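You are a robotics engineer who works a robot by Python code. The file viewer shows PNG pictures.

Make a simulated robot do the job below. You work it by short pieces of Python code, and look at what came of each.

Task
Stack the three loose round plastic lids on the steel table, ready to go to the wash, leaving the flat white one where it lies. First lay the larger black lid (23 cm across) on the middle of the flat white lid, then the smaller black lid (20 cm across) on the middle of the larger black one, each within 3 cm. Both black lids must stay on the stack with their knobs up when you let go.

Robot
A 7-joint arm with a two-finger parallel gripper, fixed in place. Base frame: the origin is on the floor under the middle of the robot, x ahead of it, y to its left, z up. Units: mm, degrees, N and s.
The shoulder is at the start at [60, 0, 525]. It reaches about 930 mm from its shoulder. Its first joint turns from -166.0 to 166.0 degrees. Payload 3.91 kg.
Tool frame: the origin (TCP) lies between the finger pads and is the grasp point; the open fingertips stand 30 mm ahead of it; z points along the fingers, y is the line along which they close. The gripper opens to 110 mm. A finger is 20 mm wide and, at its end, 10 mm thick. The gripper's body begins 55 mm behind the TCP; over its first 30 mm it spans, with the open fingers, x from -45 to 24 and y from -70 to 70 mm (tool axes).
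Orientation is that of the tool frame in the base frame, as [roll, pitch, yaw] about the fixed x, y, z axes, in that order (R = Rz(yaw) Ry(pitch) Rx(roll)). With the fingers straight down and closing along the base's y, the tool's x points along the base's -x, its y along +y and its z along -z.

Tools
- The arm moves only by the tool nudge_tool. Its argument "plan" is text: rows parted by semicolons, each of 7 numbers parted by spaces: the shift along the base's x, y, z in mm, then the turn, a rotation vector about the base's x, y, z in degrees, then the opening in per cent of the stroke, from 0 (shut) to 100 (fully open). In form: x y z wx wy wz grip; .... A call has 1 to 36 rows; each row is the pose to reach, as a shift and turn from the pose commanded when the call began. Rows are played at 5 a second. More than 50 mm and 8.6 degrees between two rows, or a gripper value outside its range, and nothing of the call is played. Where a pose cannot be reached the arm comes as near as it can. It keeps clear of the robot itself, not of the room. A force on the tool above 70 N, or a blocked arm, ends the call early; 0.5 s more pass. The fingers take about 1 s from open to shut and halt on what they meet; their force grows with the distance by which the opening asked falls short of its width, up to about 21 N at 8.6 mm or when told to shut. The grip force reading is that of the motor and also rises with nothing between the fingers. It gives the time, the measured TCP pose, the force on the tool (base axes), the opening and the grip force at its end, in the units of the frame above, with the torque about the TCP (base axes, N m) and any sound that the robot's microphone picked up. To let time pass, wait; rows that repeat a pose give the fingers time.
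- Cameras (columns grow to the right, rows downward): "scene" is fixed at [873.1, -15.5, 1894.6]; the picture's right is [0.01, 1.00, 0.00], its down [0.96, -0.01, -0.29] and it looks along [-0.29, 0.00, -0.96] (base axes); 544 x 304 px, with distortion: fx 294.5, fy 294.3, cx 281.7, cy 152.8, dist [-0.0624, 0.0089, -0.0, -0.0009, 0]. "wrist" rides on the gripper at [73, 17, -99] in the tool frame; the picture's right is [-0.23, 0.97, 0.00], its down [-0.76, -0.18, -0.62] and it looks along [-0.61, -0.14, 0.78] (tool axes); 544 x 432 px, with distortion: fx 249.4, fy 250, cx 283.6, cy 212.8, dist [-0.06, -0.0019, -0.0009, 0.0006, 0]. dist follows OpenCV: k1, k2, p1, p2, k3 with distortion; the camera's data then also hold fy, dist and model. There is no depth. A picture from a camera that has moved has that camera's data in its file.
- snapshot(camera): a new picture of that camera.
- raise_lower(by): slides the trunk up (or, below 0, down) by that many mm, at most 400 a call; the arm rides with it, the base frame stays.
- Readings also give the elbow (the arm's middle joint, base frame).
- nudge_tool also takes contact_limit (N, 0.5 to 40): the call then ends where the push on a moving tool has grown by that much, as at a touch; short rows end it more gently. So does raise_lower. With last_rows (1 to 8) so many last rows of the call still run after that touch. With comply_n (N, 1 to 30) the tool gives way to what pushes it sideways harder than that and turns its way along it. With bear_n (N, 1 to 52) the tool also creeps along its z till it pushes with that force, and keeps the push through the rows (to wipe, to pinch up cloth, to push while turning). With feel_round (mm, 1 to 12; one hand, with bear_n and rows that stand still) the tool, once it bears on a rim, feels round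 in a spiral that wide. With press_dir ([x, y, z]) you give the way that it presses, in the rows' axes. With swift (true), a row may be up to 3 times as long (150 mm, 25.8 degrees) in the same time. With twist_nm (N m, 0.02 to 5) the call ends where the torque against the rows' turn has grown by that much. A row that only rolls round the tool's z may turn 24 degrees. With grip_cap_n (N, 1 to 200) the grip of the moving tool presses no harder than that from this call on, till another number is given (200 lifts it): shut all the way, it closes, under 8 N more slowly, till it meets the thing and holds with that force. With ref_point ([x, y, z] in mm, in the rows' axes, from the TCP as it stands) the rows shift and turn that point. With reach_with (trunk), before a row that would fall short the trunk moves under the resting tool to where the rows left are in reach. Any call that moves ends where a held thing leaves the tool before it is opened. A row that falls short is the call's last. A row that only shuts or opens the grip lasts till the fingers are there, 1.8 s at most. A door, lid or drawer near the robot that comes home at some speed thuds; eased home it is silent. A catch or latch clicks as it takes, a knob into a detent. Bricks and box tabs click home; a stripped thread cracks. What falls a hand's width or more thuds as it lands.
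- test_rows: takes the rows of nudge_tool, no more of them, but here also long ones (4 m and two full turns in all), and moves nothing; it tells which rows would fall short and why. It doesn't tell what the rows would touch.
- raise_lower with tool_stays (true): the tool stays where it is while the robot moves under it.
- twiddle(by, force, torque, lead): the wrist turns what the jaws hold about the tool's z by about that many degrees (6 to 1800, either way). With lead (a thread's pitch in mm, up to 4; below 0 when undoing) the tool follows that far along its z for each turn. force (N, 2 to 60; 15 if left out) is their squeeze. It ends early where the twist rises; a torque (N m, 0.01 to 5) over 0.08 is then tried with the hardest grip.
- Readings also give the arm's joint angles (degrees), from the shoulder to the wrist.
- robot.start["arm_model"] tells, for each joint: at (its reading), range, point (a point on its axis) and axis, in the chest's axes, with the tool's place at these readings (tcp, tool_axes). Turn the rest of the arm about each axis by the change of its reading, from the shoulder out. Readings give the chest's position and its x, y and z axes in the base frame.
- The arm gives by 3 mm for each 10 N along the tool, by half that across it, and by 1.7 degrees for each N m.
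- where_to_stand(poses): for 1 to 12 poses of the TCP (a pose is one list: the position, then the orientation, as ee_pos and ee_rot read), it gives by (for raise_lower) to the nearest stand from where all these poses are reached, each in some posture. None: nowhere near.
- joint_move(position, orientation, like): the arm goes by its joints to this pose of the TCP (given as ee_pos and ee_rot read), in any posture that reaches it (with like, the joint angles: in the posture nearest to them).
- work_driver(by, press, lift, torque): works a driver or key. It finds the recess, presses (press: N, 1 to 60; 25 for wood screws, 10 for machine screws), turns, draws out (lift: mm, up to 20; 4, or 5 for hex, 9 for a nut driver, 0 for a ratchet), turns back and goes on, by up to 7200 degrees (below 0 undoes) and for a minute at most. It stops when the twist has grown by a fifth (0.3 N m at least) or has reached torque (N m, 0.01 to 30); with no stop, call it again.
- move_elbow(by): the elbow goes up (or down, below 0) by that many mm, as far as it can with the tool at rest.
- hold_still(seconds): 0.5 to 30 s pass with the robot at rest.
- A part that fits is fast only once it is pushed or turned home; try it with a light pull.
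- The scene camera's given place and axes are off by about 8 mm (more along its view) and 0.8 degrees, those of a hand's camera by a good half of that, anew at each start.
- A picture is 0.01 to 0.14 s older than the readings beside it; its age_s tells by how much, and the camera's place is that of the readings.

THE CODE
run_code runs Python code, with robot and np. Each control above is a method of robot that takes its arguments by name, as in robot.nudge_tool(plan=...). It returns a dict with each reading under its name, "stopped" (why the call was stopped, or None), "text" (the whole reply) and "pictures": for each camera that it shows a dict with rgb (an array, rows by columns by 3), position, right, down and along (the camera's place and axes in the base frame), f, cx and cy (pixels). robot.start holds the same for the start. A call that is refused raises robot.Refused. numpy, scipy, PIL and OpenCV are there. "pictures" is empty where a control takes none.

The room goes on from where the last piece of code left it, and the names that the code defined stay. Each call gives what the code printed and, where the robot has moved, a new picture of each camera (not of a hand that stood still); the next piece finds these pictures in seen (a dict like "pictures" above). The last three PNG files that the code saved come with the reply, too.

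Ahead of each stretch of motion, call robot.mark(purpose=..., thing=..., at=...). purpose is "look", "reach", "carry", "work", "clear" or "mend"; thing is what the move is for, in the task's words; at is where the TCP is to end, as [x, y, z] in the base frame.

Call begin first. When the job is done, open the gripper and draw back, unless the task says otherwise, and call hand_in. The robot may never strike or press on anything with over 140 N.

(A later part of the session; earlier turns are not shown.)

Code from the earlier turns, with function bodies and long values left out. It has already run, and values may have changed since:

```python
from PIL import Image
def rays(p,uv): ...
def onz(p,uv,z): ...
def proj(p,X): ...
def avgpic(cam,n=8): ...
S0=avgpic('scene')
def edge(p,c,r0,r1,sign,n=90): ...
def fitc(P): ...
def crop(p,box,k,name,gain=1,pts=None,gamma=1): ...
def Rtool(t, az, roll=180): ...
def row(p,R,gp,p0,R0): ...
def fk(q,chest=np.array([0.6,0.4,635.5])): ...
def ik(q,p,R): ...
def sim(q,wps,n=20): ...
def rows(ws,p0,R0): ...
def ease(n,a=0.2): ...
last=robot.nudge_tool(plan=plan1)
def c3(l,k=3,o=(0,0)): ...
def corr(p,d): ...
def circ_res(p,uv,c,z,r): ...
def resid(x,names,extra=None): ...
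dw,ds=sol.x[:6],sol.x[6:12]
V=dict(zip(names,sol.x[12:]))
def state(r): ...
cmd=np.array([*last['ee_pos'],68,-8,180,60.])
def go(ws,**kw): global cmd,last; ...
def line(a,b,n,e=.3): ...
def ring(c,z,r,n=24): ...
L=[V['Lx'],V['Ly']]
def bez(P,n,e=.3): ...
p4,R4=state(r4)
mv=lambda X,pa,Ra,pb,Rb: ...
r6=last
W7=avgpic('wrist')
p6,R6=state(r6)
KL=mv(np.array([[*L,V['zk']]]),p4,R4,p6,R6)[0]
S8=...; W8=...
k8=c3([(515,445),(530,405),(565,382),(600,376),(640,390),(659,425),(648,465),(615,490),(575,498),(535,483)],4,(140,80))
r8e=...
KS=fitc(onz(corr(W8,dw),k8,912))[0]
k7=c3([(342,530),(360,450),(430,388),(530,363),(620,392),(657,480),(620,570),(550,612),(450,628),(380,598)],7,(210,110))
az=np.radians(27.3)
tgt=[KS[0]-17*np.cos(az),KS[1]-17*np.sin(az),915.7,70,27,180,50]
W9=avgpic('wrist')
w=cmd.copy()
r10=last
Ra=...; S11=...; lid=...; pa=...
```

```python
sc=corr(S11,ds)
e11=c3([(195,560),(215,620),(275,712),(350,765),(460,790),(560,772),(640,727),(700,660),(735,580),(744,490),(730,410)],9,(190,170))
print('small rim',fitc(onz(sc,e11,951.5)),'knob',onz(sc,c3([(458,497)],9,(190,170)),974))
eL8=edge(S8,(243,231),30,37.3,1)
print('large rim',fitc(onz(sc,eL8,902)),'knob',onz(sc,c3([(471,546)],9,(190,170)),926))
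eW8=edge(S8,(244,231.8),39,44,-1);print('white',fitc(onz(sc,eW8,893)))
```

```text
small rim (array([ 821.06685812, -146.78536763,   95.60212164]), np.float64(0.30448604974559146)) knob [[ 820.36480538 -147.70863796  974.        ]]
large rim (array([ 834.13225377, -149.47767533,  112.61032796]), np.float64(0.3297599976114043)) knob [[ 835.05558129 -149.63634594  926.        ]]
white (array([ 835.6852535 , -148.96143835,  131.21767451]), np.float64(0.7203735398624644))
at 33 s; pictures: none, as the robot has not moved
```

```python
cmd[:3]=last['ee_pos']
X,Y=cmd[0]+12.3,cmd[1]-2.8
robot.mark(purpose="carry",thing="smaller black lid",at=[float(X),float(Y),958])
ws=bez([cmd,[X-2,Y,974,70,-2,180,0],[X,Y,969,70,-2,180,0]],4,.15)
ws+=[np.array([X,Y,z,70,-2,180,0]) for z in np.arange(967,948,-2.)]
go(ws,contact_limit=3)
W12=avgpic('wrist');r12=last;S12=avgpic('scene')
pb,Rb=state(r12)
print('held knob',mv(np.array([[KS[0],KS[1],912],[KS[0],KS[1],880]]),pa,Ra,pb,Rb))
crop(W12,(0,0,544,300),3,'a.png',pts=proj(corr(W12,dw),np.vstack([mv(lid,pa,Ra,pb,Rb)])))
crop(S12,(190,170,300,280),9,'b.png',gain=1.6)
```

```text
rows 14 max step 4.1 0.0 last turn 0.0
time_s: 35.5
ee_pos: [824.3, -149.5, 965.1]
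ee_rot: [179.5, -70.0, -1.4]
ft_force: [-0.3, -0.7, -0.2]
ft_torque: [-0.03, 0.0, -0.02]
opening: 26.6
gripper_force: 21.3
joint angles: [15.6, 38.9, 4.6, 34.6, 13.8, 37.9, 162.6]
elbow: [312.6, -65.2, 902.2]
joints allow a turn about the tool's z of: [10.0, -360.0]
trunk travel left (down, up): [-190.0, 0.0]
chest position: [2.1, -0.6, 634.4]
chest axes: [[1.0, 0.0, -0.0032], [0.0, 1.0, -0.0002], [0.0032, 0.0002, 1.0]]
stopped in row 9: the force on the tool changed by as much as was asked; the commanded pose now lies on the row's line, as far along as the tool got
held knob [[ 839.91600574 -148.82011009  960.7284505 ]
 [ 839.97271452 -148.78309748  928.72852215]]
at 35 s; pictures: scene, wrist, a.png, b.png
```

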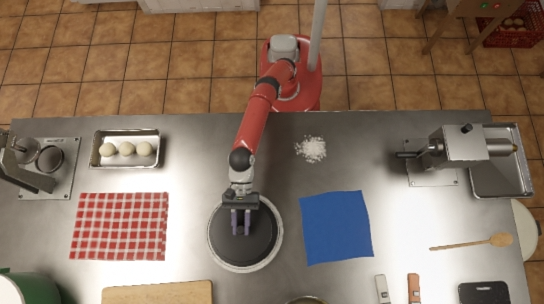

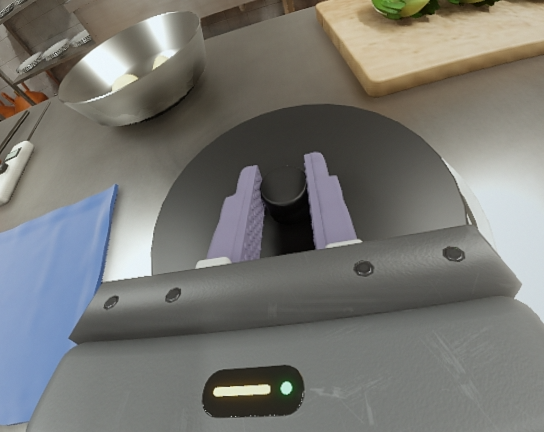

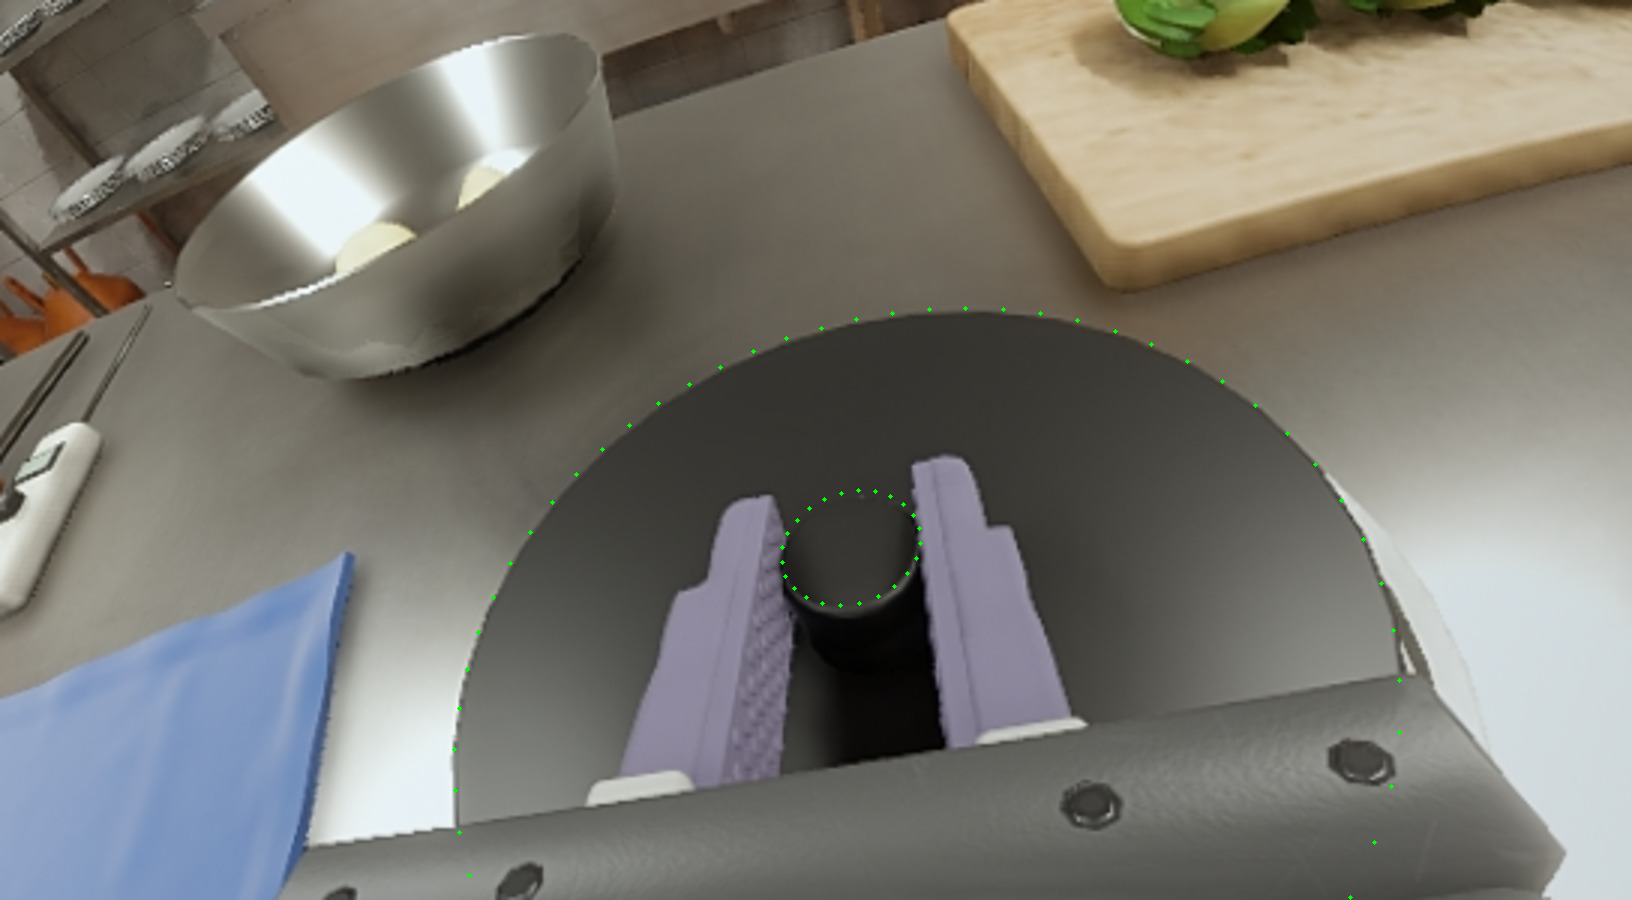

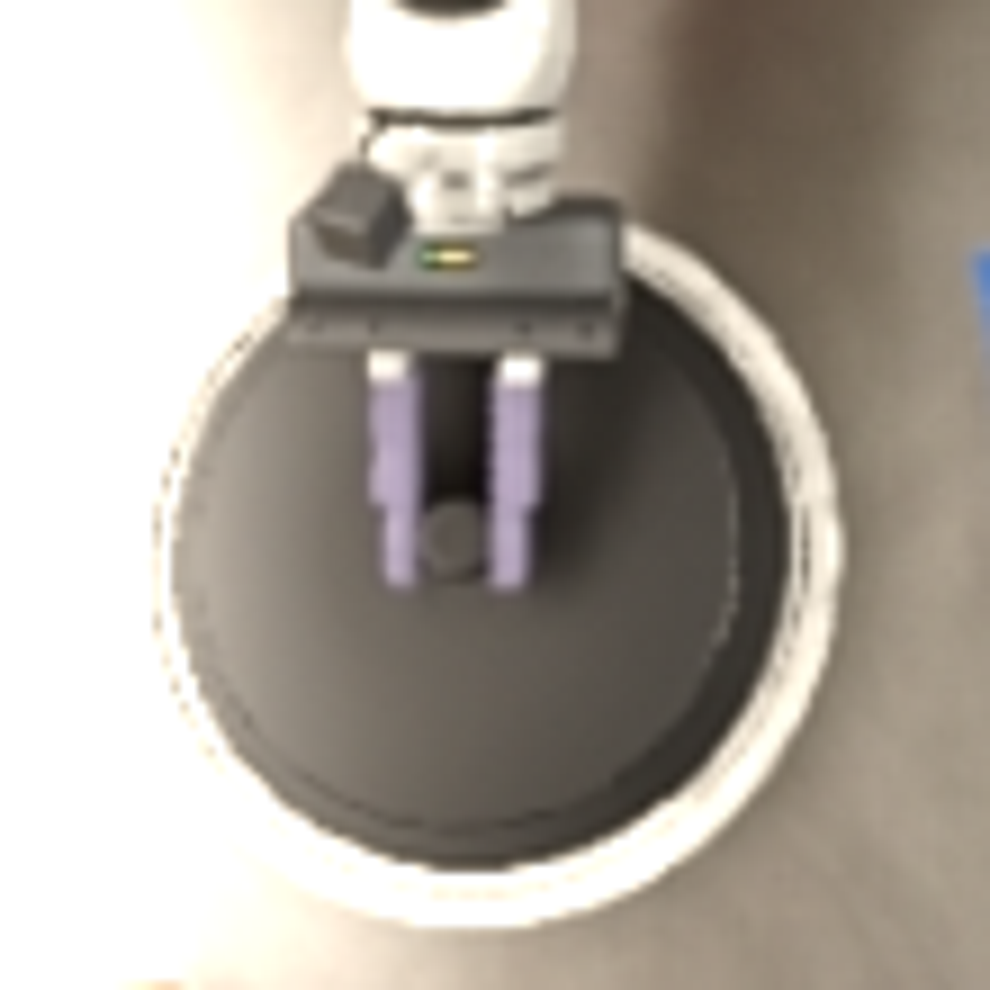

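```python
robot.mark(purpose="clear",thing="smaller black lid",at=[600,-110,1040])
w=cmd.copy();w[6]=55
go([w])
W13=avgpic('wrist')
crop(W13,(0,0,544,300),3,'a.png',pts=proj(corr(W13,dw),np.vstack([mv(lid,pa,Ra,pb,Rb)])))
```

```text
rows 1 max step 0 0 last turn 0.0
time_s: 36.5
ee_pos: [822.9, -149.4, 964.7]
ee_rot: [179.5, -70.0, -1.4]
ft_force: [0.1, 0.2, 0.2]
mean force: [0.12, 0.31, 0.01]
ft_torque: [0.01, 0.04, 0.01]
opening: 60.5
gripper_force: 0.1
joint angles: [15.8, 38.8, 4.7, 34.7, 13.9, 38.0, 162.5]
elbow: [314.9, -68.3, 902.0]
joints allow a turn about the tool's z of: [10.0, -360.0]
trunk travel left (down, up): [-190.0, 0.0]
chest position: [2.1, -0.6, 634.5]
chest axes: [[1.0, 0.0, -0.0032], [0.0, 1.0, -0.0002], [0.0032, 0.0002, 1.0]]
at 36 s; pictures: scene, wrist, a.png
```

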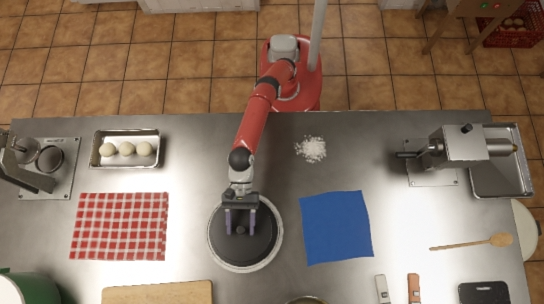

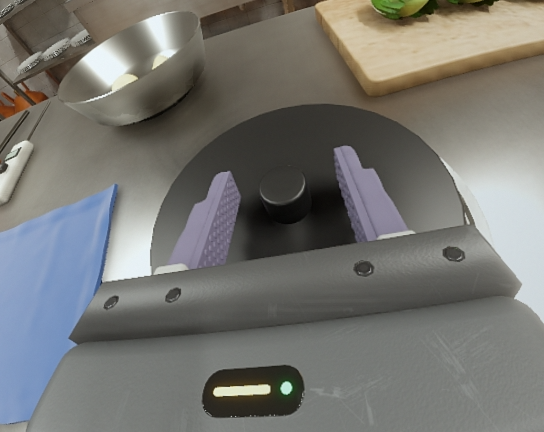

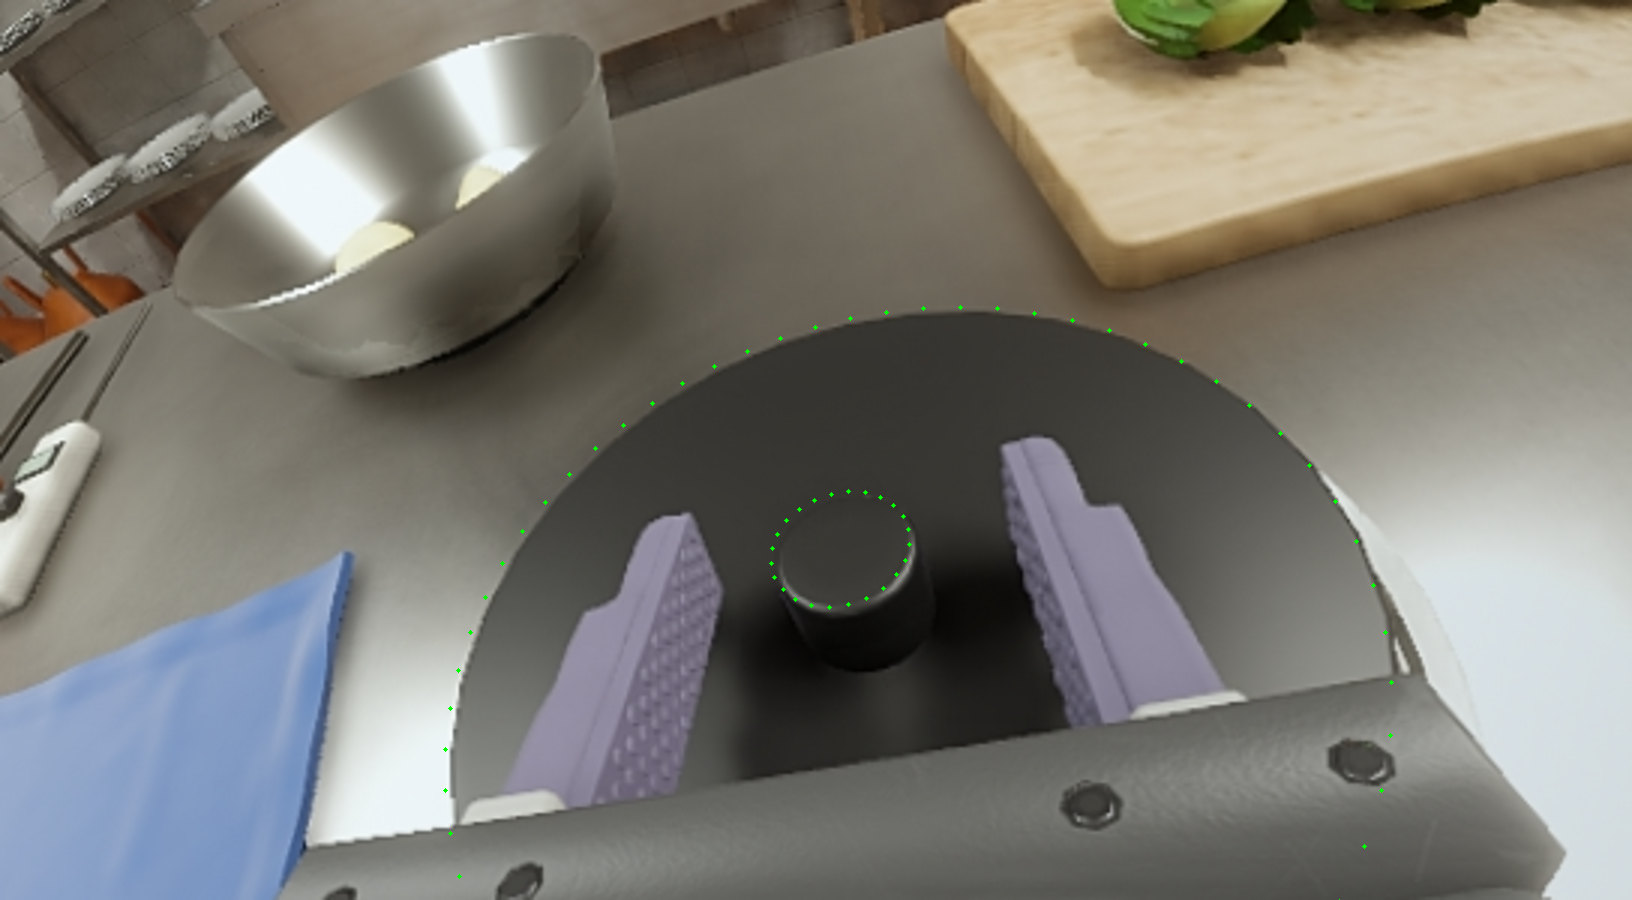

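```python
robot.mark(purpose="clear",thing="smaller black lid",at=[620,-140,1030])
ws=bez([cmd,[cmd[0]-45,cmd[1]+1,cmd[2]+45,70,-2,180,65],[720,-145,1025,70,-2,180,90],[620,-140,1030,70,-2,180,100]],13)
go(ws)
W14=avgpic('wrist');S14=avgpic('scene')
crop(W14,(120,20,460,260),4,'a.png',gain=1.3,pts=proj(corr(W14,dw),np.vstack([mv(lid,pa,Ra,pb,Rb)])))
crop(S14,(190,170,300,280),9,'b.png',gain=1.6)
d=np.abs(S14['rgb']-S0['rgb']).mean(2)
Image.fromarray(np.clip(d*5,0,255).astype(np.uint8)).resize((1088,608)).save('c.png')
print('large',fitc(onz(sc,edge(S14,(243,231),32,37.3,1),902)),'white',fitc(onz(sc,edge(S14,(244,231.8),39,44,-1),893)))
```

```text
rows 13 max step 21.6 0.0 last turn 0.0
time_s: 39.3
ee_pos: [617.7, -137.4, 1027.6]
ee_rot: [179.5, -69.9, -1.8]
ft_force: [0.1, 0.1, -0.6]
ft_torque: [0.01, 0.0, -0.01]
opening: 109.4
gripper_force: 0.0
joint angles: [27.0, 2.1, 7.5, 78.8, 30.2, 33.7, 147.7]
elbow: [108.7, -17.2, 1007.3]
joints allow a turn about the tool's z of: [20.0, -320.0]
trunk travel left (down, up): [-190.0, 0.0]
chest position: [0.0, -0.3, 634.3]
chest axes: [[1.0, 0.0, -0.0012], [0.0, 1.0, -0.0005], [0.0012, 0.0005, 1.0]]
large (array([ 834.13767675, -149.53230429,  112.5481545 ]), np.float64(0.26965654813466244)) white (array([ 835.726833  , -148.86569101,  131.15277152]), np.float64(0.7591638033525498))
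at 39 s; pictures: scene, wrist, a.png, b.png, c.png
```

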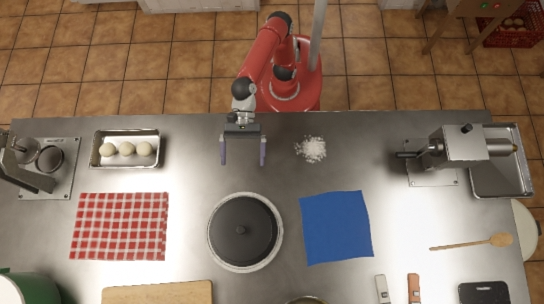

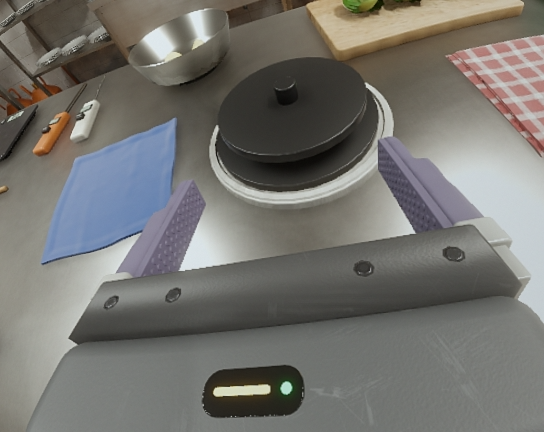

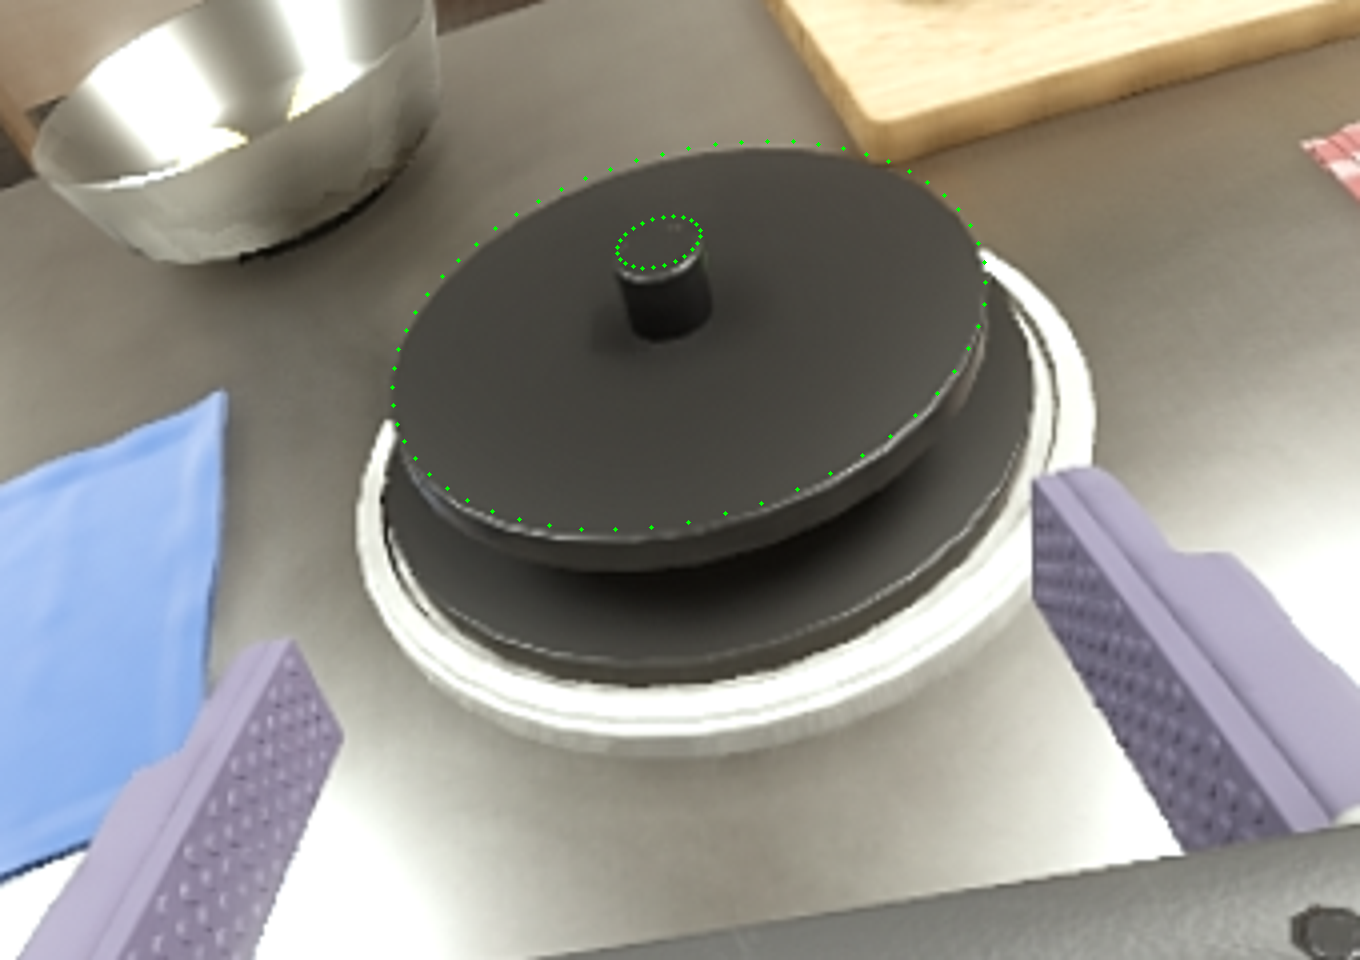

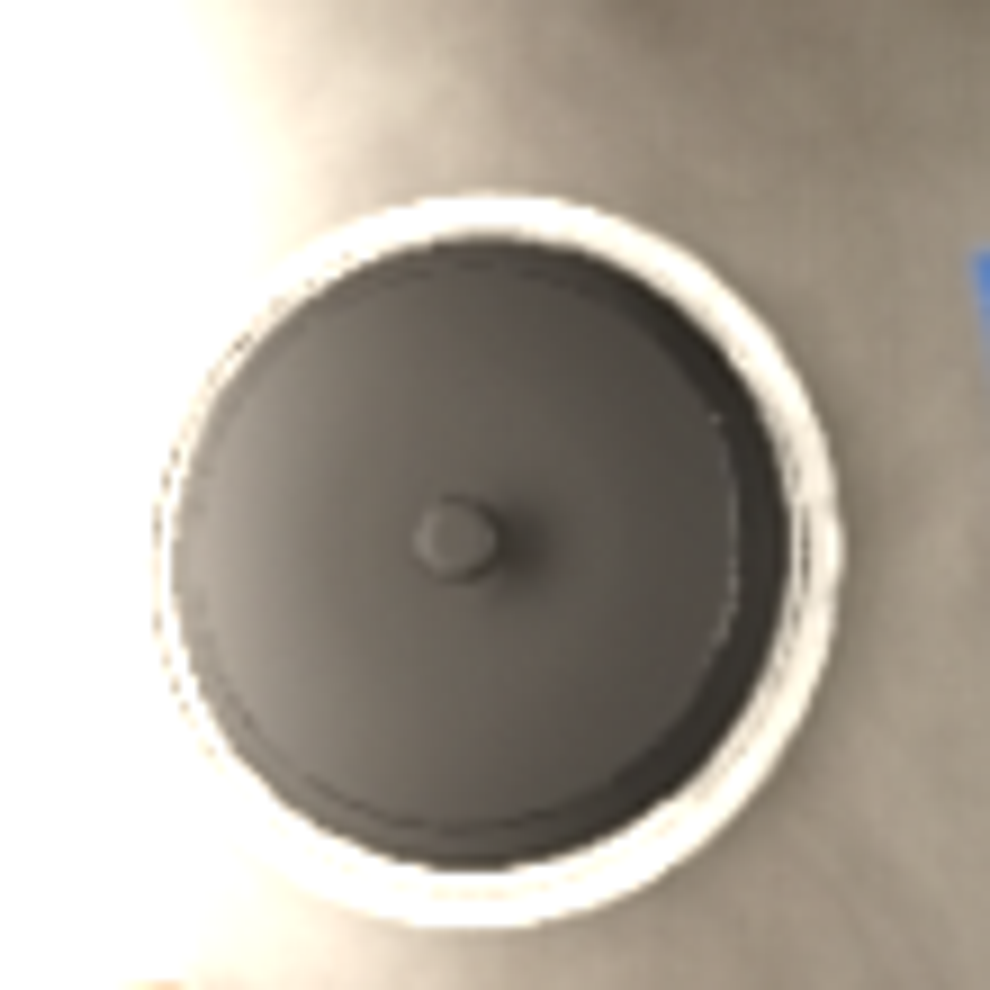

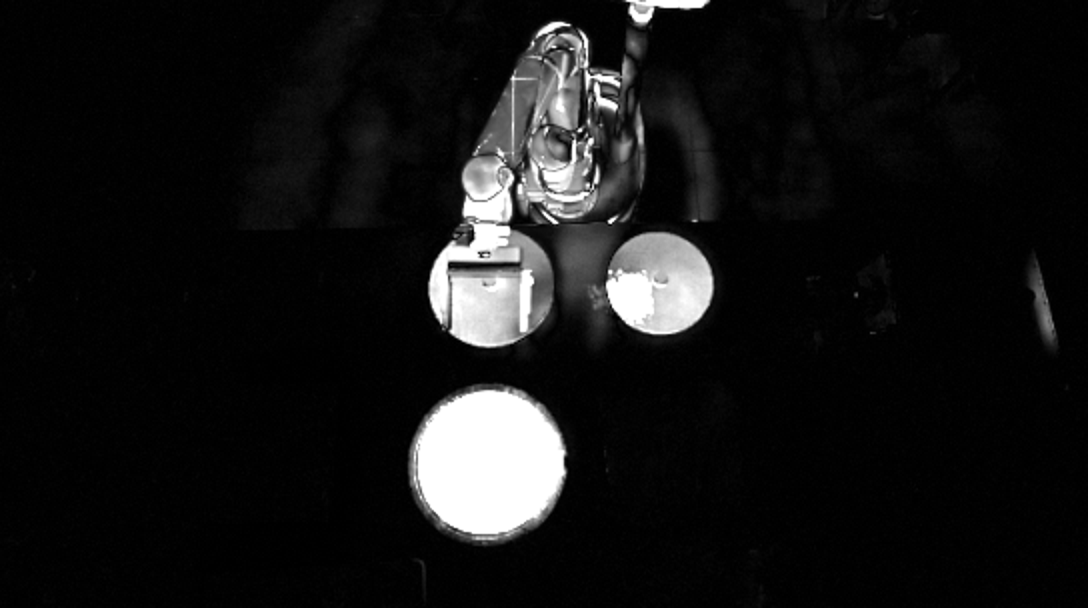

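Request:
hand_in()

```text
Handed in.
```

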